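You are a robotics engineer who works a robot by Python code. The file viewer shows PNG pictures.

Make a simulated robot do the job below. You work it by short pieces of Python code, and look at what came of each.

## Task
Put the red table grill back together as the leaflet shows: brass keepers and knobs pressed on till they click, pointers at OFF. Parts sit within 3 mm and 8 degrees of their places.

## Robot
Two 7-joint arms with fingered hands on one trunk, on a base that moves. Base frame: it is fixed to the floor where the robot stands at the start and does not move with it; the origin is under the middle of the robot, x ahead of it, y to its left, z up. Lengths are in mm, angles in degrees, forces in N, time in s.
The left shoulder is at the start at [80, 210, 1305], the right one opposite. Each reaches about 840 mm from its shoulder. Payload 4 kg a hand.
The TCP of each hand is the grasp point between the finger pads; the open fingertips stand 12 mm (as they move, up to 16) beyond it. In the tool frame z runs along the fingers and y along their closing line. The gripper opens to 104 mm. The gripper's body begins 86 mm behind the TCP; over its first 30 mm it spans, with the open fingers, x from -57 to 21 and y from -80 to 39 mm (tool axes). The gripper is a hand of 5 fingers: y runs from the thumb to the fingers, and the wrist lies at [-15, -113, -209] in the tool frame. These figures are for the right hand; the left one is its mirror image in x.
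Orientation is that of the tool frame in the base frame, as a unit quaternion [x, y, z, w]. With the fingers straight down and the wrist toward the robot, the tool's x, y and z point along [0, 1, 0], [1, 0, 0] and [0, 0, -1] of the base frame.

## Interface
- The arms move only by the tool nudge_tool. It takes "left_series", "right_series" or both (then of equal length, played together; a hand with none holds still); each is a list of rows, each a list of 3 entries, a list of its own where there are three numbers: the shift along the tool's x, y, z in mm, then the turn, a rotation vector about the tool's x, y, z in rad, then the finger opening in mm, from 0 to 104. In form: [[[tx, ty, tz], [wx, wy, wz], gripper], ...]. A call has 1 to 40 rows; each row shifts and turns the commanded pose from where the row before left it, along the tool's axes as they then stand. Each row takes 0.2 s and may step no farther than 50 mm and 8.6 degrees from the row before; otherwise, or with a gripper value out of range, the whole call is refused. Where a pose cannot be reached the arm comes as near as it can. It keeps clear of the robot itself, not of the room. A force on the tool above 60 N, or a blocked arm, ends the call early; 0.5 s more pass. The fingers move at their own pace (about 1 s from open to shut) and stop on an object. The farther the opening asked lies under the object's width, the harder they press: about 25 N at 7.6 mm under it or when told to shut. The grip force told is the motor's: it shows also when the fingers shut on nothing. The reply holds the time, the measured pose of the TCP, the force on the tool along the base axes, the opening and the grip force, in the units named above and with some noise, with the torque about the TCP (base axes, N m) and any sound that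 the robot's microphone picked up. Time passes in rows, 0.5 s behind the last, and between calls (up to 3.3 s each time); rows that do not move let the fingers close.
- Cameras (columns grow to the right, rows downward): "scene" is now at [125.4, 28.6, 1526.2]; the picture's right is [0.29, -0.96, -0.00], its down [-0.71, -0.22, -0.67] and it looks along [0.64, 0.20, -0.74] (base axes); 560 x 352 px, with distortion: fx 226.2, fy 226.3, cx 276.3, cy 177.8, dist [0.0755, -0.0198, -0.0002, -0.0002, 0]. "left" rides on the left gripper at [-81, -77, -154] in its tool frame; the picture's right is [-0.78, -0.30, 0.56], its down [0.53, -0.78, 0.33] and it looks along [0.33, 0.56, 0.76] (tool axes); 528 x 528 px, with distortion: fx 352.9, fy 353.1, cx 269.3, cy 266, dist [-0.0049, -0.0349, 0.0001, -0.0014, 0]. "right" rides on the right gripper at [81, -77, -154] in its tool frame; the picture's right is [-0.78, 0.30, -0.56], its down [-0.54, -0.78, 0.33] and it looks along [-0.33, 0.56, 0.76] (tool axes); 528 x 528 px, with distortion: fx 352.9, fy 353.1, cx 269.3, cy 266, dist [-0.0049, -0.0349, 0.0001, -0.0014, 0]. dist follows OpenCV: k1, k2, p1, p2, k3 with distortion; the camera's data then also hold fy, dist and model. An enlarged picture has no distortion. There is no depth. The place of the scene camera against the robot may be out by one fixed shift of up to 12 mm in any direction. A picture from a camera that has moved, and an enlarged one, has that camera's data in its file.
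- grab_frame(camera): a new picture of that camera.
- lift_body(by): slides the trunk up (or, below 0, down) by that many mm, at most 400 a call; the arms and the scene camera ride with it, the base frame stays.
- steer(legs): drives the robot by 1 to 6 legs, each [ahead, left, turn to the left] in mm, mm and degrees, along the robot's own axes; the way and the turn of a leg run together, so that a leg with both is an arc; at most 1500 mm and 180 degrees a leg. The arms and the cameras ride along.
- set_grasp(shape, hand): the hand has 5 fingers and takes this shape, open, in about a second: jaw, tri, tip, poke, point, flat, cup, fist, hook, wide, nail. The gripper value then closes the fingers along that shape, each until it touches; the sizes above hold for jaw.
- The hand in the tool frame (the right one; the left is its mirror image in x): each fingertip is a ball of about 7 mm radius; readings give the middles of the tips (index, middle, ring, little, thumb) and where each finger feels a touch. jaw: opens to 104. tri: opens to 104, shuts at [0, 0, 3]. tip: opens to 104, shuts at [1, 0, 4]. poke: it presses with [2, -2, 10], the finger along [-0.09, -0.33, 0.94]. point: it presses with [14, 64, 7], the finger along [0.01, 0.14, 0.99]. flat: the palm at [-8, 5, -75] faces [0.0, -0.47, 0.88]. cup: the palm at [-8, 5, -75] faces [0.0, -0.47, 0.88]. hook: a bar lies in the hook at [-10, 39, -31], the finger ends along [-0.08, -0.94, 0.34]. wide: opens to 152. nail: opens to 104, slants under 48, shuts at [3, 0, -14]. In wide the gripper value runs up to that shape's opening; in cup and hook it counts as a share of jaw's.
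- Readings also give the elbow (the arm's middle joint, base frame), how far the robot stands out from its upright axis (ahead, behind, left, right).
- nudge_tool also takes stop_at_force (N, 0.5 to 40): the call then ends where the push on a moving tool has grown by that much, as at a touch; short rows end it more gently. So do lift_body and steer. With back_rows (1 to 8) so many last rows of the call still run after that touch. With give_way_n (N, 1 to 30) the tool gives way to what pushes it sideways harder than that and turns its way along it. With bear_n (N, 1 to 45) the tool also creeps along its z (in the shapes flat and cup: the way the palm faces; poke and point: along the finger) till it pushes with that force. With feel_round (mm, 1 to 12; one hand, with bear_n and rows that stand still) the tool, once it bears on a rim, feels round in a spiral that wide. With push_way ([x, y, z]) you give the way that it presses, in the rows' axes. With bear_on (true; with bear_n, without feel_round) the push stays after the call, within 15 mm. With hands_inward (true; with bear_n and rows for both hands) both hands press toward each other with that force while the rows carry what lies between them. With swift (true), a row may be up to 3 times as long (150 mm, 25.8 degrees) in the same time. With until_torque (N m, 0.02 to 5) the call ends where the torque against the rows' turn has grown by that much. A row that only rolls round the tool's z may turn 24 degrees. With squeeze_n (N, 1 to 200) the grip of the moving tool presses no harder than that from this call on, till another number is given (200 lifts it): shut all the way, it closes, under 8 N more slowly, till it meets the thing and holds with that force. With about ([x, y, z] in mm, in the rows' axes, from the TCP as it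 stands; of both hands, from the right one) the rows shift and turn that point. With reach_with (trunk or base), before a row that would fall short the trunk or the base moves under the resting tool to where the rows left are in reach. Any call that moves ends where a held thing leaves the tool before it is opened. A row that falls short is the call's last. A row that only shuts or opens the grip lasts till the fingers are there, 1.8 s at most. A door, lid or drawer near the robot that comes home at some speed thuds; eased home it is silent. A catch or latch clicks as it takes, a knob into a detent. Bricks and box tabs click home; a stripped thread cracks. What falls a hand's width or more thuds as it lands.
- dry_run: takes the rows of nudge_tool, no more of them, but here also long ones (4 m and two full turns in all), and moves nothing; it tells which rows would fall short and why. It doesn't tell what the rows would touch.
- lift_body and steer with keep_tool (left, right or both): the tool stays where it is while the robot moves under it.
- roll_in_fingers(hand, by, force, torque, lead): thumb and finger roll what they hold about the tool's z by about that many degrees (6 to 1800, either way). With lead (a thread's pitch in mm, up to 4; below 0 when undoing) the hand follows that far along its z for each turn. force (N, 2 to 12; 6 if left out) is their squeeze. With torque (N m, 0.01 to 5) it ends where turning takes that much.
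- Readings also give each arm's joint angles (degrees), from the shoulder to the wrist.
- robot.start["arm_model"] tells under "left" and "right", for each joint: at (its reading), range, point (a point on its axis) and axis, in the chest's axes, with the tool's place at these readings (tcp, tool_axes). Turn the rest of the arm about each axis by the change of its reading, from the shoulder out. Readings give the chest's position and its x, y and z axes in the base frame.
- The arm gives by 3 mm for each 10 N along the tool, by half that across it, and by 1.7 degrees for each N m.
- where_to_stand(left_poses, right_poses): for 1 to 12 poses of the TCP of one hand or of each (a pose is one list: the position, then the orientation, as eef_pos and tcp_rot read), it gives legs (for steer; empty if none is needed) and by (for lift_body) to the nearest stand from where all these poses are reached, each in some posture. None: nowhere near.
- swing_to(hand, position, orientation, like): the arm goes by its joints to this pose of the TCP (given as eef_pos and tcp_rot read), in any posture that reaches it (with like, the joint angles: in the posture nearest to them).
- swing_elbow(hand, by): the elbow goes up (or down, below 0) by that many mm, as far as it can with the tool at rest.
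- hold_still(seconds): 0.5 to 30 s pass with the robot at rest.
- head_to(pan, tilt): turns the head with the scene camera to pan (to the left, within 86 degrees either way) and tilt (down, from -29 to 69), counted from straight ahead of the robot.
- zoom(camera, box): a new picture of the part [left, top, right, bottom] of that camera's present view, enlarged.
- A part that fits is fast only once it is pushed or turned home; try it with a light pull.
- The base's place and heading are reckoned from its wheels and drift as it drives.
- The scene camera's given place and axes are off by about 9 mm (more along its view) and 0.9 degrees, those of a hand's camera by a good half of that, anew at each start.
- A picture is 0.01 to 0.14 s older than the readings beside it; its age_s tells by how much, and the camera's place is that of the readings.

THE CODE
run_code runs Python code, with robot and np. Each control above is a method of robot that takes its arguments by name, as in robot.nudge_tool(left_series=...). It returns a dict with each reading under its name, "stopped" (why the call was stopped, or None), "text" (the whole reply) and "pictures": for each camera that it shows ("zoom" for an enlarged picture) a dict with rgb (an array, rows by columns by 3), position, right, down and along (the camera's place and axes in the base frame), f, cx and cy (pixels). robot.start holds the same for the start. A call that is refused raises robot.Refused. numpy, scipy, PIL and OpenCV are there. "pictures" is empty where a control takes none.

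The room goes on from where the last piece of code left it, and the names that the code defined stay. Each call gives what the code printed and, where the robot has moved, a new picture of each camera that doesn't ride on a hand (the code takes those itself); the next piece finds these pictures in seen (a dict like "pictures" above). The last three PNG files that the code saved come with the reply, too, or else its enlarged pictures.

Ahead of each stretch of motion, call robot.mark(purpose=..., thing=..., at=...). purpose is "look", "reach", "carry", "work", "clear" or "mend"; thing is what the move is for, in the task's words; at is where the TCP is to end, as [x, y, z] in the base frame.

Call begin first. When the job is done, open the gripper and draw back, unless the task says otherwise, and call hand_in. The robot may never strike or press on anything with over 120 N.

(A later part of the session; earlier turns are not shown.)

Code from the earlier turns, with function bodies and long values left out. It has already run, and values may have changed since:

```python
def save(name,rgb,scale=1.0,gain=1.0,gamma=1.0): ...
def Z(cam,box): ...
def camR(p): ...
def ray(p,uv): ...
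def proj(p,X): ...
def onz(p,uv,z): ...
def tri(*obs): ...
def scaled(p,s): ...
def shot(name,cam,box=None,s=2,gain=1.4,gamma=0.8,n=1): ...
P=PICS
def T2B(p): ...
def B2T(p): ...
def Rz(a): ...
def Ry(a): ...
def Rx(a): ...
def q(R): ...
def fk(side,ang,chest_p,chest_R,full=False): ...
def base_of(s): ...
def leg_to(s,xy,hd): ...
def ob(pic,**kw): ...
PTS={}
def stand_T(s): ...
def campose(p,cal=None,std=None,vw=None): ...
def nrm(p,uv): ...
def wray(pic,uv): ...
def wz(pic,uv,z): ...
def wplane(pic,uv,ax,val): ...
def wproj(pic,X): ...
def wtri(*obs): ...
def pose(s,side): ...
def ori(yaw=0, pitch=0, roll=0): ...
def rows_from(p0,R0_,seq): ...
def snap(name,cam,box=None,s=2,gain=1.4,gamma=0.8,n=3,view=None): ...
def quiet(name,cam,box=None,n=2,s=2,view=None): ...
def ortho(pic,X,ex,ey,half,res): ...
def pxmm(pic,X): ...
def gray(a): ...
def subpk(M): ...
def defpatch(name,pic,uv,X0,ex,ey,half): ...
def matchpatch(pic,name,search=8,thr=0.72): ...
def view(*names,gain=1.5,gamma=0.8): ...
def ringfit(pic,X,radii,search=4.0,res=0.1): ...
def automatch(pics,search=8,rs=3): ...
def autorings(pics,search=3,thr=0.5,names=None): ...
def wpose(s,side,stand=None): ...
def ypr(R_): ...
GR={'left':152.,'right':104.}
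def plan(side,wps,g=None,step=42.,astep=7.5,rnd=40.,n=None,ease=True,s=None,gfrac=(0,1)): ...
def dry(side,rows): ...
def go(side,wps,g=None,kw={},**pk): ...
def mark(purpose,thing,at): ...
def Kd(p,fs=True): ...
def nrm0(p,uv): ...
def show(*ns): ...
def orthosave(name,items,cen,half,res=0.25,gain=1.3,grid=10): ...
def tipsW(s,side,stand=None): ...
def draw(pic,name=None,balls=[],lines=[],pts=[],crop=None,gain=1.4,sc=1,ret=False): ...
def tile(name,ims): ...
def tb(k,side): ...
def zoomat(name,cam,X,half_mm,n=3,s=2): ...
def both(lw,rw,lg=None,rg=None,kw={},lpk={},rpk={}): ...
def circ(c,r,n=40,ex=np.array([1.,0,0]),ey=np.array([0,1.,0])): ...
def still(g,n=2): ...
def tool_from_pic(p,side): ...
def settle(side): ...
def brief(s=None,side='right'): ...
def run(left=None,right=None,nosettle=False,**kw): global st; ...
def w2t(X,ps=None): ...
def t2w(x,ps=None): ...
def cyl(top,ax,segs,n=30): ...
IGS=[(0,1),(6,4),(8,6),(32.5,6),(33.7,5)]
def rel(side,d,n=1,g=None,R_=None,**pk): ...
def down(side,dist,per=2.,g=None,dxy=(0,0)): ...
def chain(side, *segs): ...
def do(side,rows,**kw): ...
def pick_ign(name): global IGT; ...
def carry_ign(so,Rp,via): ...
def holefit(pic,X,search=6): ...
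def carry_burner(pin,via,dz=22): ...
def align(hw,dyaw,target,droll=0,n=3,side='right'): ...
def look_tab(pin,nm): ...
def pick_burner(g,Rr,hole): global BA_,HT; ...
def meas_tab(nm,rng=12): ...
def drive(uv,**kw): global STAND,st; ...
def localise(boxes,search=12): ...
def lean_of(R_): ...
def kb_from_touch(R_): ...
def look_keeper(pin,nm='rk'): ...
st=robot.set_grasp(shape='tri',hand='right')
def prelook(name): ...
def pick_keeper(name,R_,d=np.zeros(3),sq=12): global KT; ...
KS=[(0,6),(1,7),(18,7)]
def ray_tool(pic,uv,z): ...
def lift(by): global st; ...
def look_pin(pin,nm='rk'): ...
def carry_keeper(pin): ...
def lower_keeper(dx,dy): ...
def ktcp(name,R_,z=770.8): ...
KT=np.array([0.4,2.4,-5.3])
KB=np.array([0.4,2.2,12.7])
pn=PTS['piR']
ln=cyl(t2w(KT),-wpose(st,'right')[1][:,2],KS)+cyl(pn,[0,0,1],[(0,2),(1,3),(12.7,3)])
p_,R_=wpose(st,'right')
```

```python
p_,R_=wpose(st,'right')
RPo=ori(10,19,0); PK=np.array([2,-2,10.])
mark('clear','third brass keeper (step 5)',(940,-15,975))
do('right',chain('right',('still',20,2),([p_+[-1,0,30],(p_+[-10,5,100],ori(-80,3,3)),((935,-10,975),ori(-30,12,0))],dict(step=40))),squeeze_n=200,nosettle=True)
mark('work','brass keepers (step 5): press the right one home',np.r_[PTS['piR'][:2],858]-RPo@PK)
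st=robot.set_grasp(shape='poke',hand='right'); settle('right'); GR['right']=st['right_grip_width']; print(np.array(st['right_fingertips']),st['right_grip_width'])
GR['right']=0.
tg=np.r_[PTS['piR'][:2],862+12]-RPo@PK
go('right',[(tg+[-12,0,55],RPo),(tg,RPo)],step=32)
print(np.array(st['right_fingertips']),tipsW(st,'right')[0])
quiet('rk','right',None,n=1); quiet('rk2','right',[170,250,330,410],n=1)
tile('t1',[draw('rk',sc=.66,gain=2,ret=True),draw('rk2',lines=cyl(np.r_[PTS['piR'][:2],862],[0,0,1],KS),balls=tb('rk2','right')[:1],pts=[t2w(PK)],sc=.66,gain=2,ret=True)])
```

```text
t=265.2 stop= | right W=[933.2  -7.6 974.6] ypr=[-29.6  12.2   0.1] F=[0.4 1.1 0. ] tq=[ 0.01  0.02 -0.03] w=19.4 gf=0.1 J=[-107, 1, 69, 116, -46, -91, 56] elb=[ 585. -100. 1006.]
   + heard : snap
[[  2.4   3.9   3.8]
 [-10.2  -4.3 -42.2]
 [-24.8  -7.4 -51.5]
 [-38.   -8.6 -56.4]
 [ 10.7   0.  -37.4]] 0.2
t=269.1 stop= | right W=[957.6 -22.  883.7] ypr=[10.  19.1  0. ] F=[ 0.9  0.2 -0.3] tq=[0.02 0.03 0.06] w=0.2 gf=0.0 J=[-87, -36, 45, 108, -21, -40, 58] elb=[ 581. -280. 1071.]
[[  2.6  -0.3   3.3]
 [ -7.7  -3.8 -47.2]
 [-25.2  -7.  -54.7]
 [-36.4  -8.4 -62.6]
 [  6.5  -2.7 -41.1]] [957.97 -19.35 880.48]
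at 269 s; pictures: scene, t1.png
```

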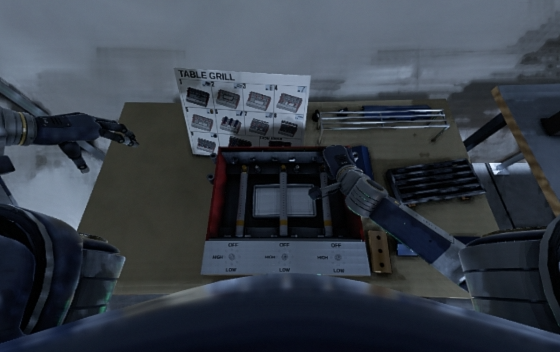

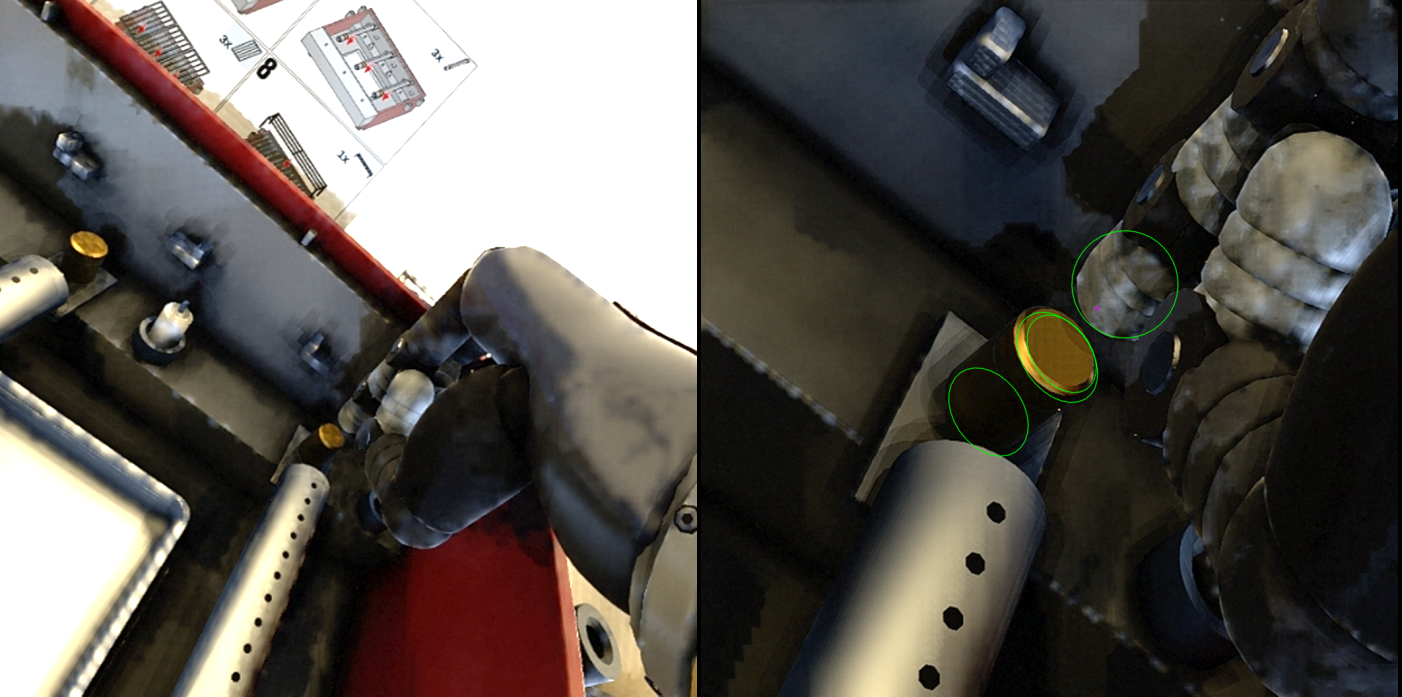

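```python
def top_of(pic,pin,z=862):
    m=ringfit(pic,np.r_[PTS[pin][:2],z],[6],4); return m and (round(m[1],2),m[2])
print('R',top_of('rk2','piR'),'M',top_of('rk','piM'))
def press(dx,dy,F=28):
    t0=tipsW(st,'right')[0]
    rows=rel('right',[dx,dy,-(t0[2]-7-862-3)],n=2,ease=False)+down('right',20,1.4)
    run(right=rows,stop_at_force=F); print('tip',tipsW(st,'right')[0],st['right_fingertips'][0])
press(1.5,-1.6)
quiet('rk2','right',[170,250,330,410],n=1); print(top_of('rk2','piR',858.5))
draw('rk2',lines=cyl(np.r_[PTS['piR'][:2],858.5],[0,0,1],KS),crop=(250,200,900,750),gain=2.2)
```

```text
R (0.76, array([ 0.76,  0.72, -0.  ])) M (0.68, array([ 2.01,  2.67, -0.  ]))
t=272.9 stop=stopped in row 16 (right hand): the force on the tool changed by as much as was asked; the commanded pose now lies on the row's line, as far along as  | right W=[954.6 -24.5 872. ] ypr=[10.  20.5  0.2] F=[-10.3   0.    2.3] tq=[ 0.01 -0.48 -0.07] w=0.2 gf=0.0 J=[-83, -34, 42, 105, -26, -36, 61] elb=[ 568. -276. 1065.]
   + right_touch : [[2.0, -2.0, 8.7], [-12.9, 40.0, -27.1], None, None, None]
tip [954.98 -21.8  868.81] [2.6, -0.3, 3.3]
(0.31, array([ 1.5, -0.6,  0. ]))
at 273 s; pictures: scene, rk2.png
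```

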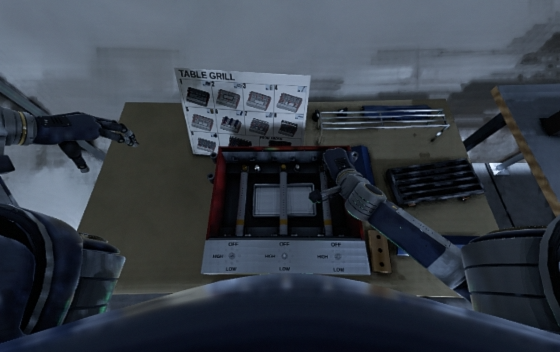

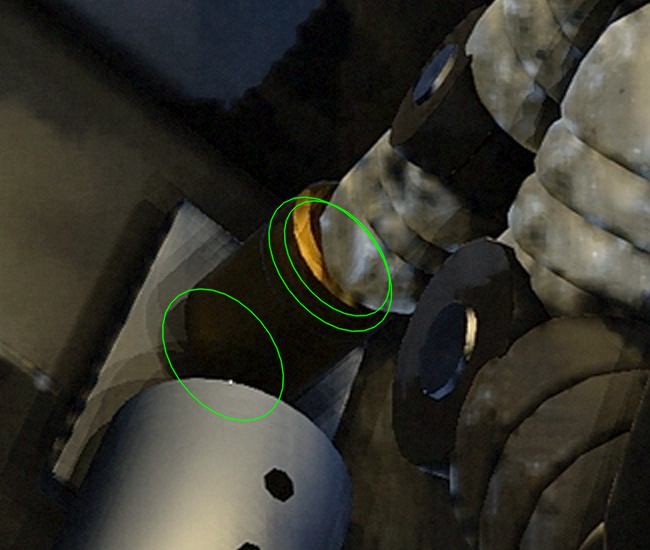

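```python
def ray_toolx(pic,uv,x):
    pp=P[pic]; o,v=wray(pic,uv); p_,R_=wpose(pp['st'],'right',pp['stand']); o=R_.T@(o-p_); v=R_.T@v; return o+v*(x-o[0])/v[0]
mdip=ray_toolx('rk',(365/.66,432/.66),-2); tip_=ray_toolx('rk',(376/.66,503/.66),13); tm=ray_toolx('rk',(410/.66,545/.66),5); print(mdip,tip_,tm)
parts={'midPIP':([-12.5,31.5,-27],8.5),'midDIP':([-10,mdip[1],mdip[2]],8),'thIP':([5,tip_[1],tip_[2]],10),'thlow':(tm,2),'ringPIP':([-28,30,-36],8.5),'idxPIP':([8,28,-38],8.5),'idxDIP':([4,10,-12],8)}
for yaw,pit,rol in [(10,20,0),(0,33,0),(-20,30,0),(-35,25,8),(-45,22,10)]:
    R_=ori(yaw,pit,rol); tcp=np.array([0,0,858.5+7])-R_@np.array([2.6,-0.3,3.3])
    print((yaw,pit,rol),'finger dir',(R_@np.array([-.09,-.33,.94])).round(2),{k:((tcp+R_@np.array(x))+[r,0,-r]).round().tolist() for k,(x,r) in parts.items()})
```

```text
[-2.   -6.94 -2.73] [ 13.  -48.6 -49.3] [  5.   -57.52 -58.29]
(10, 20, 0) finger dir [ 0.03 -0.09 -1.  ] {'midPIP': [30.0, -11.0, 896.0], 'midDIP': [2.0, -14.0, 861.0], 'thIP': [-53.0, -9.0, 888.0], 'thlow': [-72.0, -11.0, 902.0], 'ringPIP': [29.0, -28.0, 904.0], 'idxPIP': [20.0, 7.0, 905.0], 'idxDIP': [12.0, 2.0, 875.0]}
(0, 33, 0) finger dir [ 0.24 -0.09 -0.97] {'midPIP': [19.0, -15.0, 900.0], 'midDIP': [-1.0, -13.0, 859.0], 'thIP': [-59.0, 2.0, 873.0], 'thlow': [-80.0, 2.0, 884.0], 'ringPIP': [13.0, -31.0, 906.0], 'idxPIP': [10.0, 5.0, 907.0], 'idxDIP': [8.0, 1.0, 876.0]}
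(-20, 30, 0) finger dir [ 0.14 -0.15 -0.98] {'midPIP': [15.0, -18.0, 899.0], 'midDIP': [-5.0, -9.0, 859.0], 'thIP': [-53.0, 26.0, 877.0], 'thlow': [-73.0, 30.0, 888.0], 'ringPIP': [4.0, -31.0, 906.0], 'idxPIP': [14.0, 4.0, 907.0], 'idxDIP': [10.0, 1.0, 876.0]}
(-35, 25, 8) finger dir [ 0.11 -0.02 -0.99] {'midPIP': [11.0, -25.0, 896.0], 'midDIP': [-6.0, -6.0, 859.0], 'thIP': [-47.0, 34.0, 883.0], 'thlow': [-65.0, 40.0, 895.0], 'ringPIP': [-2.0, -37.0, 901.0], 'idxPIP': [15.0, -5.0, 907.0], 'idxDIP': [10.0, -2.0, 876.0]}
(-45, 22, 10) finger dir [ 0.09  0.02 -1.  ] {'midPIP': [8.0, -28.0, 894.0], 'midDIP': [-7.0, -4.0, 858.0], 'thIP': [-40.0, 41.0, 886.0], 'thlow': [-58.0, 48.0, 899.0], 'ringPIP': [-7.0, -37.0, 899.0], 'idxPIP': [15.0, -9.0, 906.0], 'idxDIP': [10.0, -4.0, 876.0]}
at 273 s; pictures: none, as the robot has not moved
```

```python
RPo=ori(-12,32,2); TB=np.array([2.6,-0.3,3.3])
def ptcp(pin,z,d=(0,0)): return np.r_[PTS[pin][:2]+np.array(d),z+7]-RPo@TB
p_,R_=wpose(st,'right')
go('right',[(p_+[-3,0,10],R_),(ptcp('piR',862+7,(0.3,0.3)),RPo)],step=12,astep=7)
print(tipsW(st,'right')[0])
quiet('rk2','right',[170,250,330,410],n=1); m=top_of('rk2','piR'); print(m)
def press(pin,d,F=30):
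    t0=tipsW(st,'right')[0]; e=(PTS[pin][:2]+d[:2]-t0[:2])*0.7
    rows=rel('right',[e[0],e[1],-(t0[2]-7-862-2)],n=2,ease=False)+down('right',19.6,1.4)
    run(right=rows,stop_at_force=F); print('tip',tipsW(st,'right')[0],st['right_fingertips'][0])
press('piR',m[1] if m and m[0]>.5 else np.zeros(3))
quiet('rk2','right',[170,250,330,410],n=1)
draw('rk2',lines=cyl(np.r_[PTS['piR'][:2],858.5],[0,0,1],KS),crop=(250,200,900,750),gain=2.2)
```

```text
t=274.9 stop= | right W=[964.2 -24.1 876.7] ypr=[-11.4  30.6   1. ] F=[-0.3 -0.6 -0.2] tq=[0.   0.   0.02] w=0.2 gf=0.0 J=[-68, -22, 24, 99, -61, -54, 88] elb=[ 548. -211. 1035.]
[967.62 -22.37 875.  ]
(0.48, array([ 1.86, -0.54,  0.  ]))
t=278.3 stop= | right W=[957.2 -22.9 868.2] ypr=[-12.1  31.7   1.7] F=[ 0.8 -3.1 30.2] tq=[ 0.04 -0.11  0.02] w=0.2 gf=0.1 J=[-70, -22, 23, 97, -64, -54, 93] elb=[ 551. -215. 1035.]
   + right_touch : [[2.4, -0.3, 6.2], None, None, None, None]
tip [961.65 -21.58 866.2 ] [2.1, 2.4, 3.9]
at 278 s; pictures: scene, rk2.png
```

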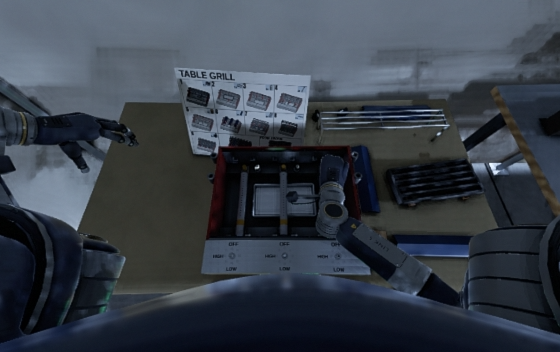

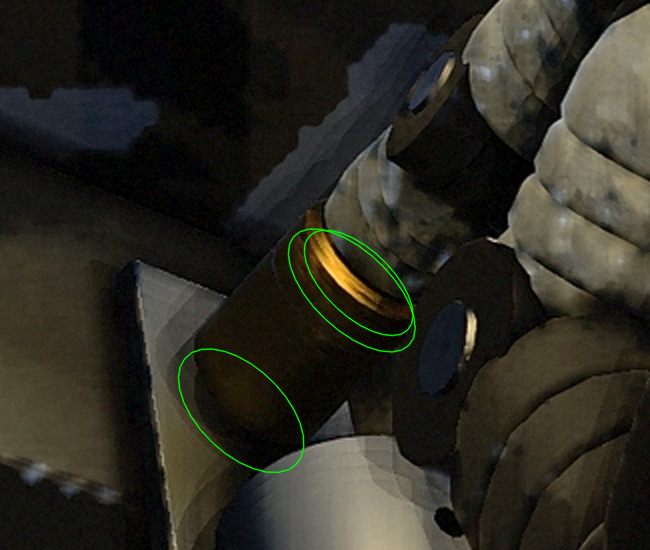

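```python
mark('work','brass keepers (step 5): press the middle one home',ptcp('piM',860))
p_,R_=wpose(st,'right')
go('right',[(p_+[-3,0,30],RPo),(ptcp('piM',862+32,(-6,-30)),RPo),(ptcp('piM',862+30,(-3,0)),RPo),(ptcp('piM',862+10),RPo)],step=28,rnd=12)
print(tipsW(st,'right')[0])
quiet('rk2','right',[170,250,330,410],n=1); m=top_of('rk2','piM'); print(m); zoomat('skR','scene',np.r_[PTS['piR'][:2],855]+[0,-15,0],30,n=3)
tile('t1',[draw('rk2',lines=cyl(np.r_[PTS['piM'][:2],862],[0,0,1],KS),crop=(150,200,800,750),gain=2.2,ret=True),draw('skR',lines=cyl(np.r_[PTS['piR'][:2],862],[0,0,1],KS[:1])+cyl(np.r_[PTS['soR'][:2],873.5],[0,0,1],IGS[:2]),crop=(200,50,920,650),gain=2,ret=True)])
```

```text
t=280.3 stop= | right W=[956.5 106.  868.3] ypr=[-11.5  31.    1.5] F=[-1.3 -1.4  6.6] tq=[ 0.02 -0.01  0.01] w=0.2 gf=0.0 J=[-71, -2, 14, 85, -69, -66, 90] elb=[ 586. -124. 1007.]
   + right_touch : [[3.0, 0.5, 7.6], None, None, None, None]
[959.81 107.81 865.86]
(0.27, array([-0.9 ,  3.01,  0.  ]))
at 280 s; pictures: scene, t1.png
```

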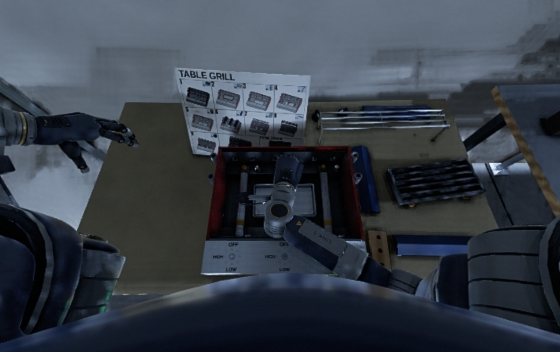

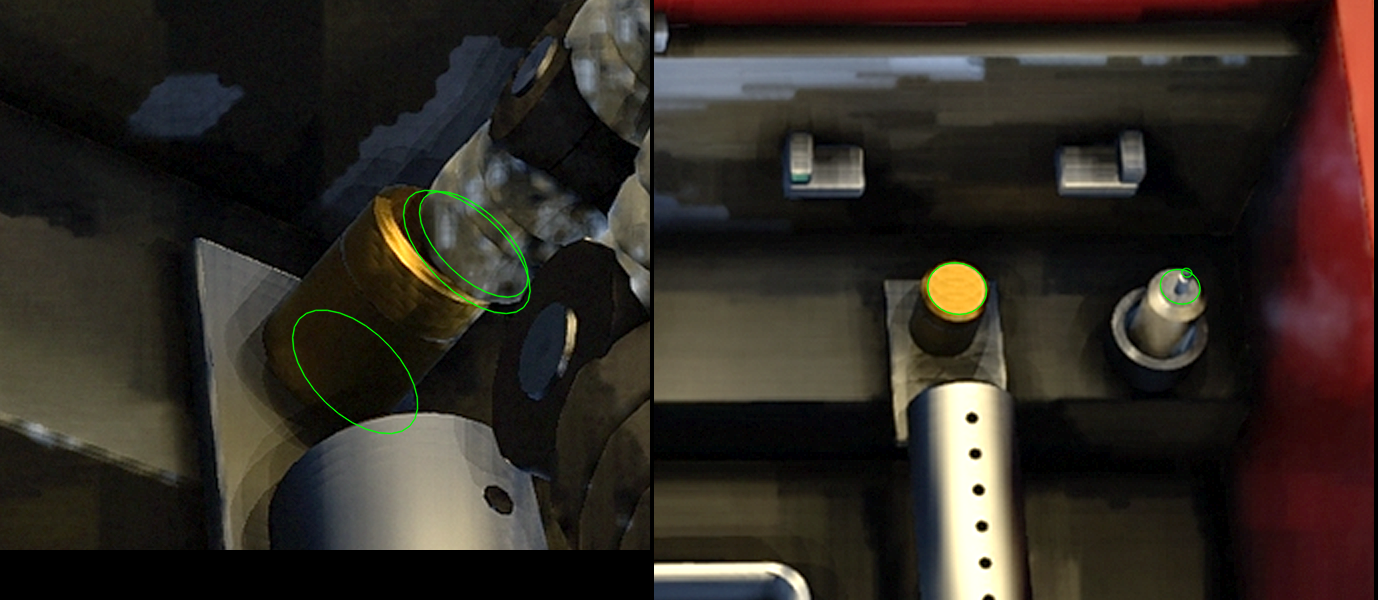

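```python
z0=tipsW(st,'right')[0]
run(right=down('right',11,1.1,dxy=(0.3,1.0)),stop_at_force=27); print('tip',z0,tipsW(st,'right')[0],st['right_fingertips'][0])
quiet('rk3','right',[170,250,330,410],n=1)
tile('t1',[draw('rk2',crop=(250,250,750,700),gain=2.6,ret=True),draw('rk3',crop=(250,250,750,700),gain=2.6,ret=True)])
```

```text
t=282.5 stop= | right W=[956.  106.1 867.1] ypr=[-11.9  31.8   2. ] F=[-6.3 -6.3 25.2] tq=[ 0.03 -0.09 -0.04] w=0.2 gf=0.0 J=[-71, -2, 14, 84, -70, -66, 91] elb=[ 590. -122. 1009.]
   + right_touch : [[1.0, 2.0, 8.5], None, None, None, None]
   + heard : snap
tip [959.81 107.81 865.86] [959.44 107.05 864.51] [1.5, 1.3, 3.9]
at 283 s; pictures: scene, t1.png
```

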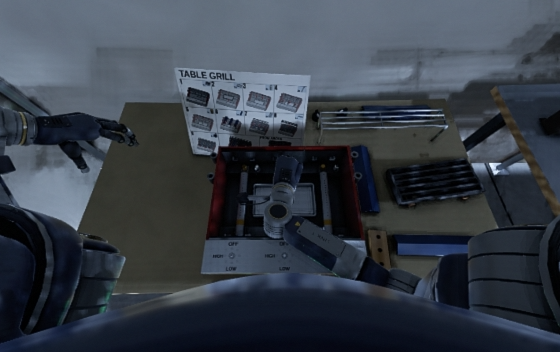

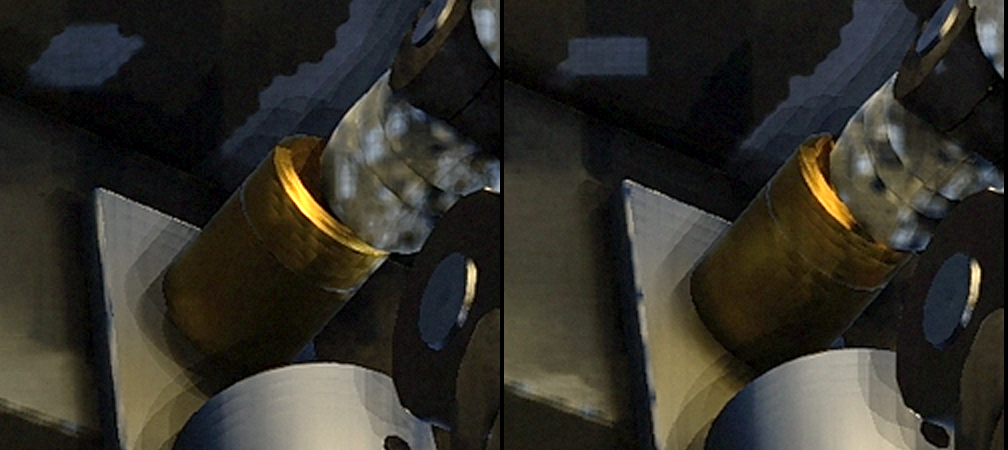

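```python
brief()
print(PTS)
```

```text
t=282.5 stop= | right W=[956.  106.1 867.1] ypr=[-11.9  31.8   2. ] F=[-6.3 -6.3 25.2] tq=[ 0.03 -0.09 -0.04] w=0.2 gf=0.0 J=[-71, -2, 14, 84, -70, -66, 91] elb=[ 590. -122. 1009.]
   + right_touch : [[1.0, 2.0, 8.5], None, None, None, None]
   + heard : snap
{'b1h': array([ 649.62, -261.35,  762.93]), 'b2h': array([ 801.28, -318.91,  762.98]), 'b1c': array([ 661.16, -248.37,  762.96]), 't1rL': array([ 729.33, -240.21,  786.6 ]), 't1rR': array([ 728.  , -495.42,  786.46]), 'b2c': array([ 813.04, -306.41,  762.72]), 't2rF': array([ 832.52, -184.73,  786.28]), 'ig1': array([ 748.83, -187.61,  799.7 ]), 'ig2': array([ 709.58, -184.36,  799.68]), 'ig3': array([ 670.34, -180.55,  799.44]), 'k3': array([1051.77, -409.49,  777.05]), 'k1': array([1068.1 , -260.72,  777.17]), 'gFR': array([634.96, -93.1 , 924.57]), 'gFRb': array([634.74, -92.9 , 861.51]), 'gBR': array([998.85, -95.21, 922.57]), 'spR': array([673.03, -20.84, 935.63]), 'soR': array([956.87, -66.31, 849.85]), 'soM': array([957.33,  63.56, 850.01]), 'soL': array([958.06, 193.33, 849.96]), 'piR': array([959.82, -22.18, 853.2 ]), 'piM': array([960.38, 107.4 , 853.06]), 'slRF': array([ 894.59, -105.88,  924.71]), 'slRB': array([ 964.72, -106.31,  924.59]), 'k2': array([1079.01, -334.44,  776.91]), 't2rB': array([1087.02, -186.08,  786.41]), 'rkBR': array([1186.97, -462.2 ,  852.82]), 'rkFR': array([1116.81, -462.22,  852.87]), 'rkBL': array([1187.95,  -34.79,  852.89]), 'rkFL': array([1117.64,  -34.11,  852.89]), 'piL': array([960.9 , 237.21, 853.14]), 'gBkL': array([915.08, 157.02, 816.96]), 'gBkR': array([914.12,  58.46, 816.96]), 'gLb': array([901.72, 211.42, 813.08]), 'gLf': array([817.04, 212.1 , 816.89]), 'gFrL': array([797.52, 157.37, 816.93]), 'spL': array([674.55, 238.74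, 935.53]), 'slLF': array([897.13, 321.73, 924.59]), 'gBL': array([1000.06,  309.23,  923.9 ]), 'Lf8': array([1128.7 ,  135.26,  916.89]), 'Lf7': array([1138.68,  237.61,  917.24]), 'LfFA': array([1088.97,  177.42,  841.59]), 'Lf3': array([1177.64,  229.26,  986.83]), 'Lfg3': array([1153.82,  185.63,  952.02]), 'Lfg8': array([1100.22,   90.7 ,  875.46]), 'Lfg7': array([1109.64,  190.81,  874.57]), 'Lfg6': array([1119.92,  290.99,  875.93]), 'Lfi8': array([1117.11,   55.67,  910.86]), 'Lf4': array([1168.74,  128.36,  987.2 ]), 'Lfg4': array([1145.42,   90.26,  952.98]), 'Lfi4': array([1163.05,   48.65,  989.65]), 'LfT': array([1209.91,  417.37, 1011.25]), 'LfG': array([1198.81,  303.03, 1010.98]), 'Lfg2': array([1164.92,  285.59,  955.71]), 'Lfg5': array([1129.43,  391.82,  877.82]), 'Lf9': array([1095.65,  417.96,  813.97]), 'offL': array([704.12, 238.68, 924.96]), 'hiL': array([677. , 273.9, 922.5]), 'offR': array([702.16, -20.9 , 924.93]), 'loR': array([644.29, -20.5 , 924.9 ]), 'offM': array([702.72, 109.23, 924.91]), 'hiM': array([673.93, 144.95, 924.88]), 'loM': array([645.11, 109.08, 924.89]), 'hiR': array([673.23,  15.1 , 924.92]), 'loL': array([646.15, 239.1 , 924.88]), 'gRb': array([894.37,   4.64, 817.08]), 'gRf': array([815.21,   4.84, 816.95]), 'gFrR': array([797.08,  58.36, 816.68]), 'bkBL': array([ 772.1 , -165.43,  776.34]), 'bkFL': array([ 653.25, -153.7 ,  776.4 ]), 'bkFR': array([ 648.34, -203.25,  776.64]), 'b1d': array([ 637.52, -248.26,  762.59]), 'igX': array([ 750.31, -190.09,  799.5 ]), 'b3h': array([1277.33, -525.16,  762.83]), 't3rR': array([1252.67, -481.43,  786.41]), 'k1b': array([ 809.77, -302.07,  777.3 ])}
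at 283 s; pictures: none, as the robot has not moved
```

```python
quiet('s0','scene',None,n=2); quiet('r0','right',None,n=2); view('s0','r0')
p,R_=wpose(st,'right'); print(p, tipsW(st,'right'), ptcp('piM',862), ptcp('piL',862))
tL=ptcp('piL',862+10)
rows=plan('right',[(p+np.array([0,0,8+26.]),RPo),(tL+np.array([0,-20,22.]),RPo),(tL+np.array([0,0,8.]),RPo)],rnd=14,step=32)
print(len(rows),dry('right',rows))
```

```text
[956.04 106.09 867.09] [[959.44 107.05 864.51]
 [926.76 101.3  904.48]
 [916.89  86.65 909.11]
 [909.48  76.49 914.74]
 [931.34 115.22 900.19]] [958.4  105.04 871.88] [958.92 234.86 871.88]
7 every row is in reach
at 283 s; pictures: scene, s0.png, r0.png
```

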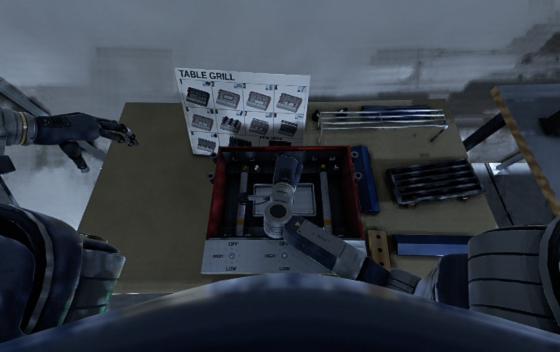

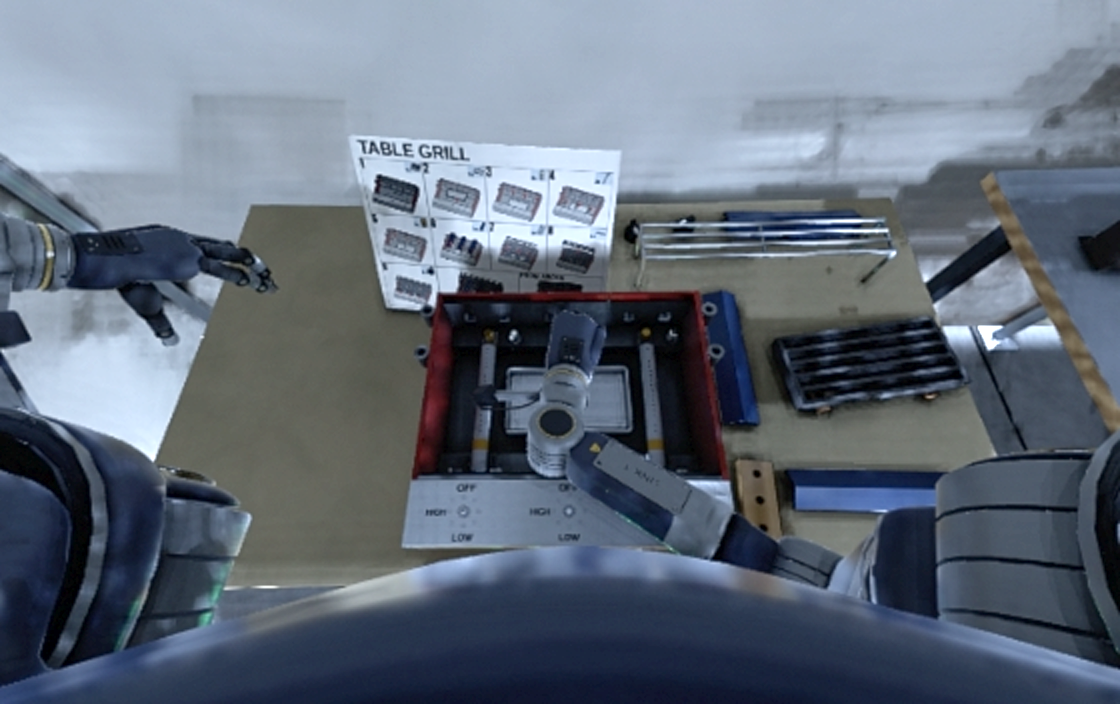

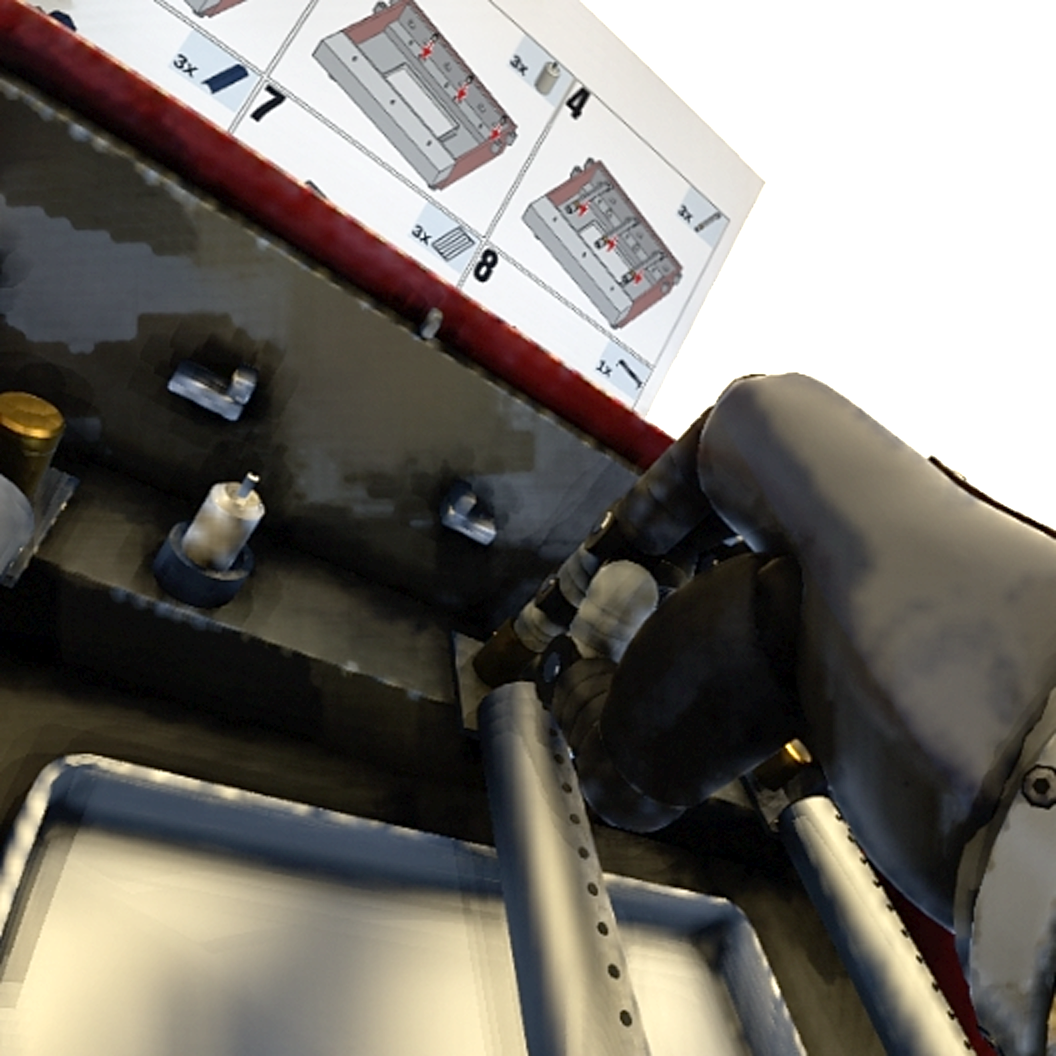

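```python
mark('work','brass keeper (left)',ptcp('piL',862))
do('right',rows)
print(tipsW(st,'right')[0])
quiet('r1','right',None,n=2); print(top_of('r1','piL'))
zoomat('r1z','right',np.r_[PTS['piL'][:2],866],32)
print(top_of('r1z','piL'))
draw('r1z',balls=tb('r1z','right')[:1],lines=[circ(np.r_[PTS['piL'][:2],862],6)])
```

```text
t=284.4 stop= | right W=[964.2 234.9 878.4] ypr=[-11.4  31.1   1.4] F=[ 1.   0.3 -0.3] tq=[ 0.01 -0.01  0.02] w=0.2 gf=0.0 J=[-76, 21, 14, 63, -74, -72, 92] elb=[ 620.  -11. 1017.]
[966.36 236.08 876.6 ]
(0.41, array([ 3.34,  0.18, -0.  ]))
(0.64, array([ 2.85,  0.02, -0.  ]))
at 284 s; pictures: scene, r1z.png
```

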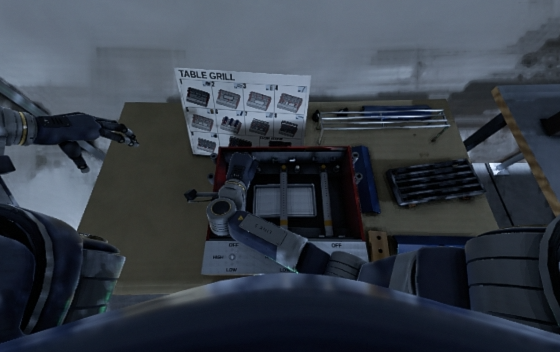

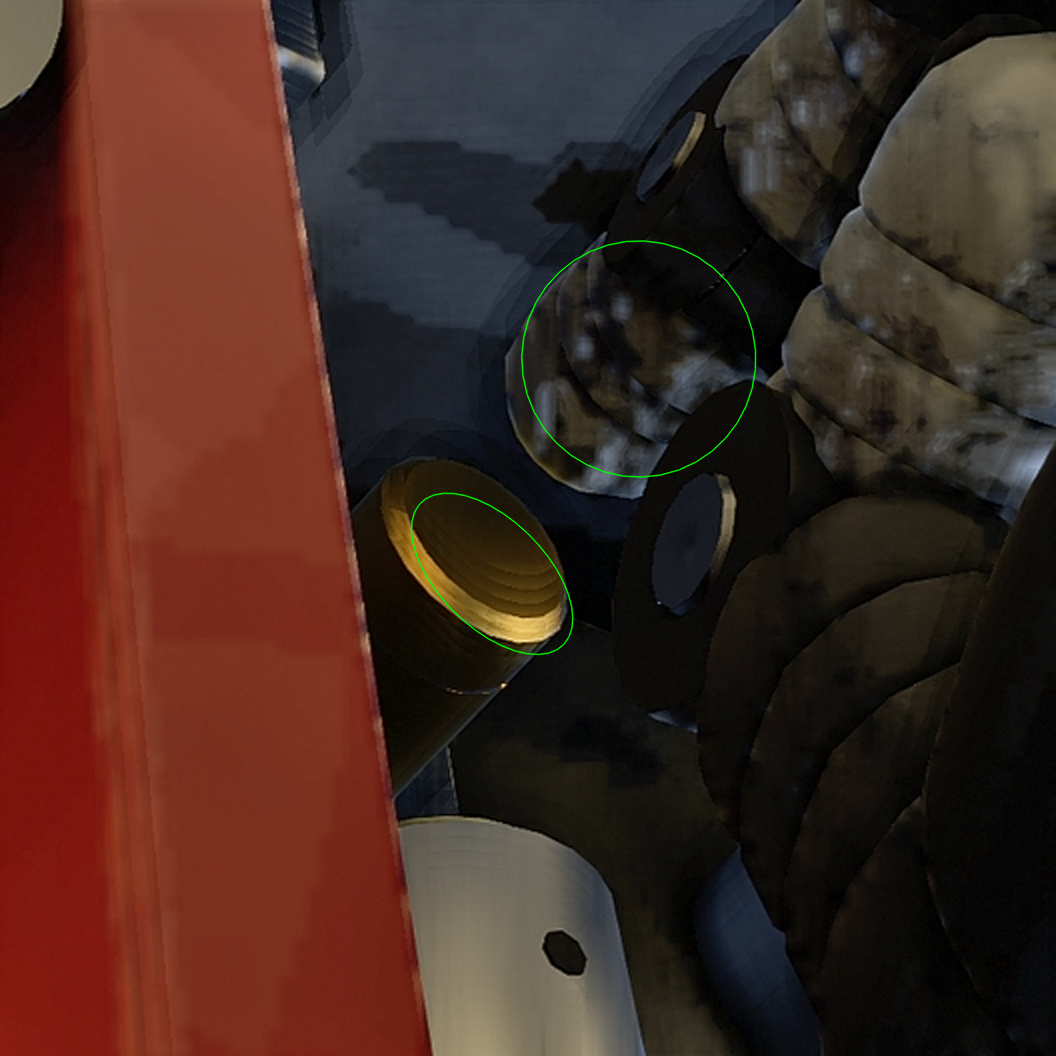

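```python
press('piL',np.array([1.5,0.3]),F=24)
zoomat('r2z','right',np.r_[PTS['piL'][:2],866],32)
draw('r2z',balls=tb('r2z','right')[:1],lines=[circ(np.r_[PTS['piL'][:2],862],6)])
```

```text
t=288.2 stop=stopped in row 16 (right hand): the force on the tool changed by as much as was asked; the commanded pose now lies on the row's line, as far along as  | right W=[958.3 236.6 867.6] ypr=[-11.8  31.7   2.1] F=[ 1.7 -0.2  4.6] tq=[-0.   -0.01  0.03] w=0.2 gf=0.1 J=[-76, 20, 13, 60, -75, -72, 95] elb=[ 620.  -11. 1017.]
   + right_touch : [[2.6, -3.7, 6.0], None, None, None, None]
   + heard : snap
tip [959.03 240.42 865.59] [3.8, -1.1, 1.8]
at 288 s; pictures: scene, r2z.png
```

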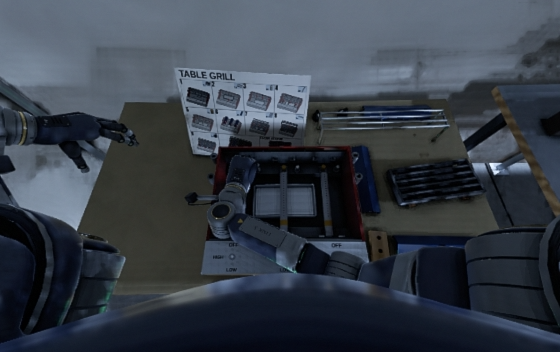

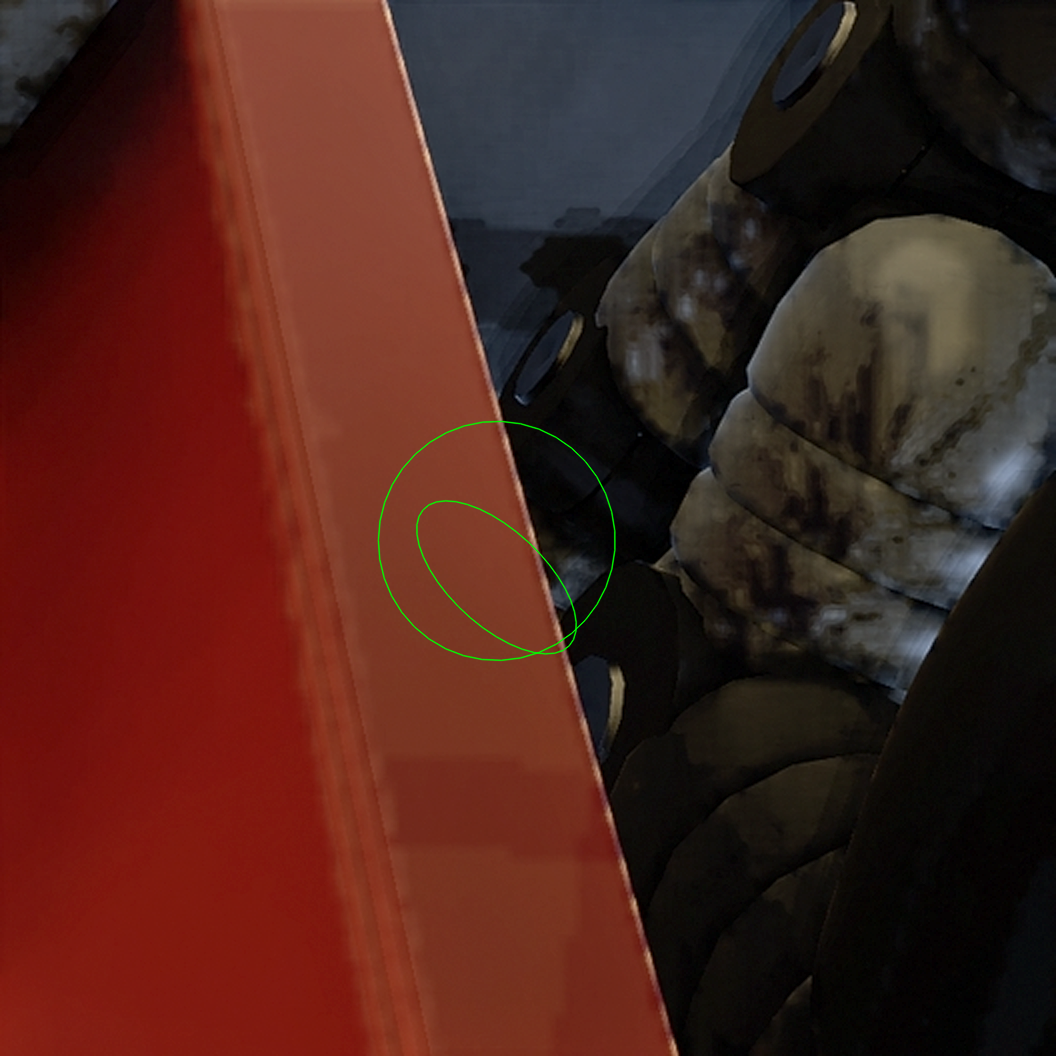

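```python
def best_views(X,k=6,margin=20):
    out=[]
    for nm,p in P.items():
        if nm.startswith('_'): continue
        try:
            c,Rc=campose(p); d=(np.array(X)-c)
            if (d@Rc)[2]<30: continue
            cc=d@Rc
            if np.hypot(cc[0],cc[1])/cc[2]>1.5: continue
            uv=wproj(nm,X)[0]; h,w=p['rgb'].shape[:2]
            if margin<uv[0]<w-margin and margin<uv[1]<h-margin: out.append((round(pxmm(nm,X),2),nm,p['st']['clock'],(-d/np.linalg.norm(d)).round(2).tolist(),uv.round().tolist()))
        except Exception as e: pass
    out.sort(reverse=True); return out[:k]
for nm in ['t1rL','t1rR','t2rF','t2rB','t3rR']:
    print(nm)
    for o in best_views(PTS[nm]-np.array([0,0,10]),10): print('  ',o)
```

```text
t1rL
   (np.float64(20.29), 'r47', 183.7, [-0.74, 0.35, 0.57], [116.0, 167.0])
   (np.float64(9.81), 'r20', 63.3, [-0.86, 0.12, 0.5], [205.0, 1034.0])
   (np.float64(6.41), 'r13b', 45.8, [-0.88, 0.12, 0.46], [741.0, 338.0])
   (np.float64(3.28), 's12a', 35.1, [-0.23, 0.33, 0.92], [708.0, 312.0])
   (np.float64(3.21), 'r45', 177.7, [-0.37, -0.79, 0.49], [457.0, 190.0])
   (np.float64(2.93), 'r49', 192.4, [-0.02, -0.13, 0.99], [246.0, 931.0])
   (np.float64(2.81), 's2e', 4.3, [-0.34, 0.29, 0.89], [776.0, 256.0])
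   (np.float64(2.75), 's3d', 7.0, [-0.23, 0.33, 0.92], [907.0, 293.0])
   (np.float64(2.67), 'r28', 100.7, [-0.65, -0.17, 0.74], [252.0, 245.0])
   (np.float64(2.57), 's13d', 45.8, [-0.23, 0.33, 0.92], [153.0, 334.0])
t1rR
   (np.float64(2.88), 'r32', 122.4, [-0.07, 0.62, 0.78], [602.0, 973.0])
   (np.float64(2.25), 's13d', 45.8, [-0.2, 0.56, 0.8], [875.0, 335.0])
   (np.float64(2.16), 'r49', 192.4, [-0.01, 0.68, 0.73], [1026.0, 1010.0])
   (np.float64(2.11), 'r28', 100.7, [-0.51, 0.63, 0.58], [775.0, 626.0])
   (np.float64(1.21), 'r35', 138.4, [0.58, 0.49, 0.65], [778.0, 662.0])
   (np.float64(1.14), 'r36', 140.7, [0.77, 0.19, 0.61], [883.0, 966.0])
   (np.float64(1.09), 'r34', 133.8, [0.31, 0.87, 0.37], [803.0, 245.0])
   (np.float64(1.07), 'r33', 131.5, [0.31, 0.86, 0.4], [785.0, 260.0])
   (np.float64(0.92), 'r31', 115.3, [0.27, 0.91, 0.31], [817.0, 178.0])
   (np.float64(0.92), 'r30', 113.2, [0.27, 0.91, 0.32], [804.0, 186.0])
t2rF
   (np.float64(7.91), 'r24', 80.4, [-0.91, -0.11, 0.4], [582.0, 518.0])
   (np.float64(7.04), 'r20', 63.3, [-0.93, -0.08, 0.36], [673.0, 591.0])
   (np.float64(6.87), 'r14', 47.1, [-0.96, -0.07, 0.27], [882.0, 709.0])
   (np.float64(6.85), 'r15', 48.9, [-0.96, -0.06, 0.27], [877.0, 734.0])
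   (np.float64(5.92), 'r13a', 45.8, [-0.94, -0.06, 0.35], [911.0, 681.0])
   (np.float64(4.8), 'r13b', 45.8, [-0.94, -0.06, 0.35], [1036.0, 24.0])
   (np.float64(4.37), 's49', 192.4, [-0.26, 0.36, 0.89], [26.0, 240.0])
   (np.float64(4.37), 's48', 186.8, [-0.26, 0.36, 0.89], [25.0, 241.0])
   (np.float64(3.06), 'r2c', 4.3, [-0.02, 0.23, 0.97], [411.0, 555.0])
   (np.float64(2.55), 'r49', 192.4, [-0.39, -0.32, 0.86], [175.0, 576.0])
t2rB
   (np.float64(5.9), 'r26a', 93.4, [-0.78, 0.45, 0.44], [569.0, 888.0])
   (np.float64(5.75), 'r25a', 87.9, [-0.77, 0.44, 0.47], [481.0, 857.0])
   (np.float64(4.33), 'r24', 80.4, [-0.97, -0.06, 0.22], [1026.0, 717.0])
   (np.float64(3.86), 'skR', 280.3, [-0.51, 0.33, 0.8], [1079.0, 33.0])
   (np.float64(3.79), 'a', 91.0, [-0.57, 0.23, 0.79], [981.0, 102.0])
   (np.float64(3.36), 's25', 87.9, [-0.57, 0.23, 0.79], [900.0, 172.0])
   (np.float64(3.3), 'r3b', 7.0, [-0.3, 0.26, 0.92], [581.0, 858.0])
   (np.float64(3.11), 'r3a', 7.0, [-0.3, 0.26, 0.92], [1005.0, 217.0])
   (np.float64(2.87), 'r43', 168.5, [-0.8, -0.37, 0.48], [546.0, 417.0])
   (np.float64(2.81), 's3b', 7.0, [-0.57, 0.22, 0.79], [1017.0, 142.0])
t3rR
   (np.float64(3.95), 'rb', 146.3, [-0.11, 0.17, 0.98], [168.0, 630.0])
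   (np.float64(3.94), 'r38', 144.4, [-0.11, 0.17, 0.98], [168.0, 629.0])
   (np.float64(3.34), 'r37', 142.6, [-0.09, 0.14, 0.99], [168.0, 662.0])
   (np.float64(2.15), 's13c', 45.8, [-0.62, 0.44, 0.65], [589.0, 143.0])
   (np.float64(2.0), 's38', 144.4, [-0.57, 0.34, 0.75], [441.0, 306.0])
   (np.float64(1.78), 'r36', 140.7, [-0.13, 0.26, 0.96], [146.0, 610.0])
   (np.float64(1.45), 'l4b', 10.8, [-0.42, 0.88, 0.24], [90.0, 455.0])
   (np.float64(1.4), 'r35', 138.4, [-0.37, 0.54, 0.76], [114.0, 251.0])
   (np.float64(1.2), 'r32', 122.4, [-0.92, 0.23, 0.32], [761.0, 117.0])
   (np.float64(1.16), 's45', 177.7, [-0.56, 0.52, 0.65], [847.0, 97.0])
at 288 s; pictures: none, as the robot has not moved
```

```python
tile('a',[draw('r24',ret=True,sc=0.75),draw('r20',ret=True,sc=0.75)])
tile('b',[draw('r45',ret=True,sc=0.75),draw('r13b',ret=True,sc=0.75)])
tile('c',[draw('r32',ret=True,sc=0.75),draw('r28',ret=True,sc=0.75)])
```

```text
at 288 s; pictures: a.png, b.png, c.png
```

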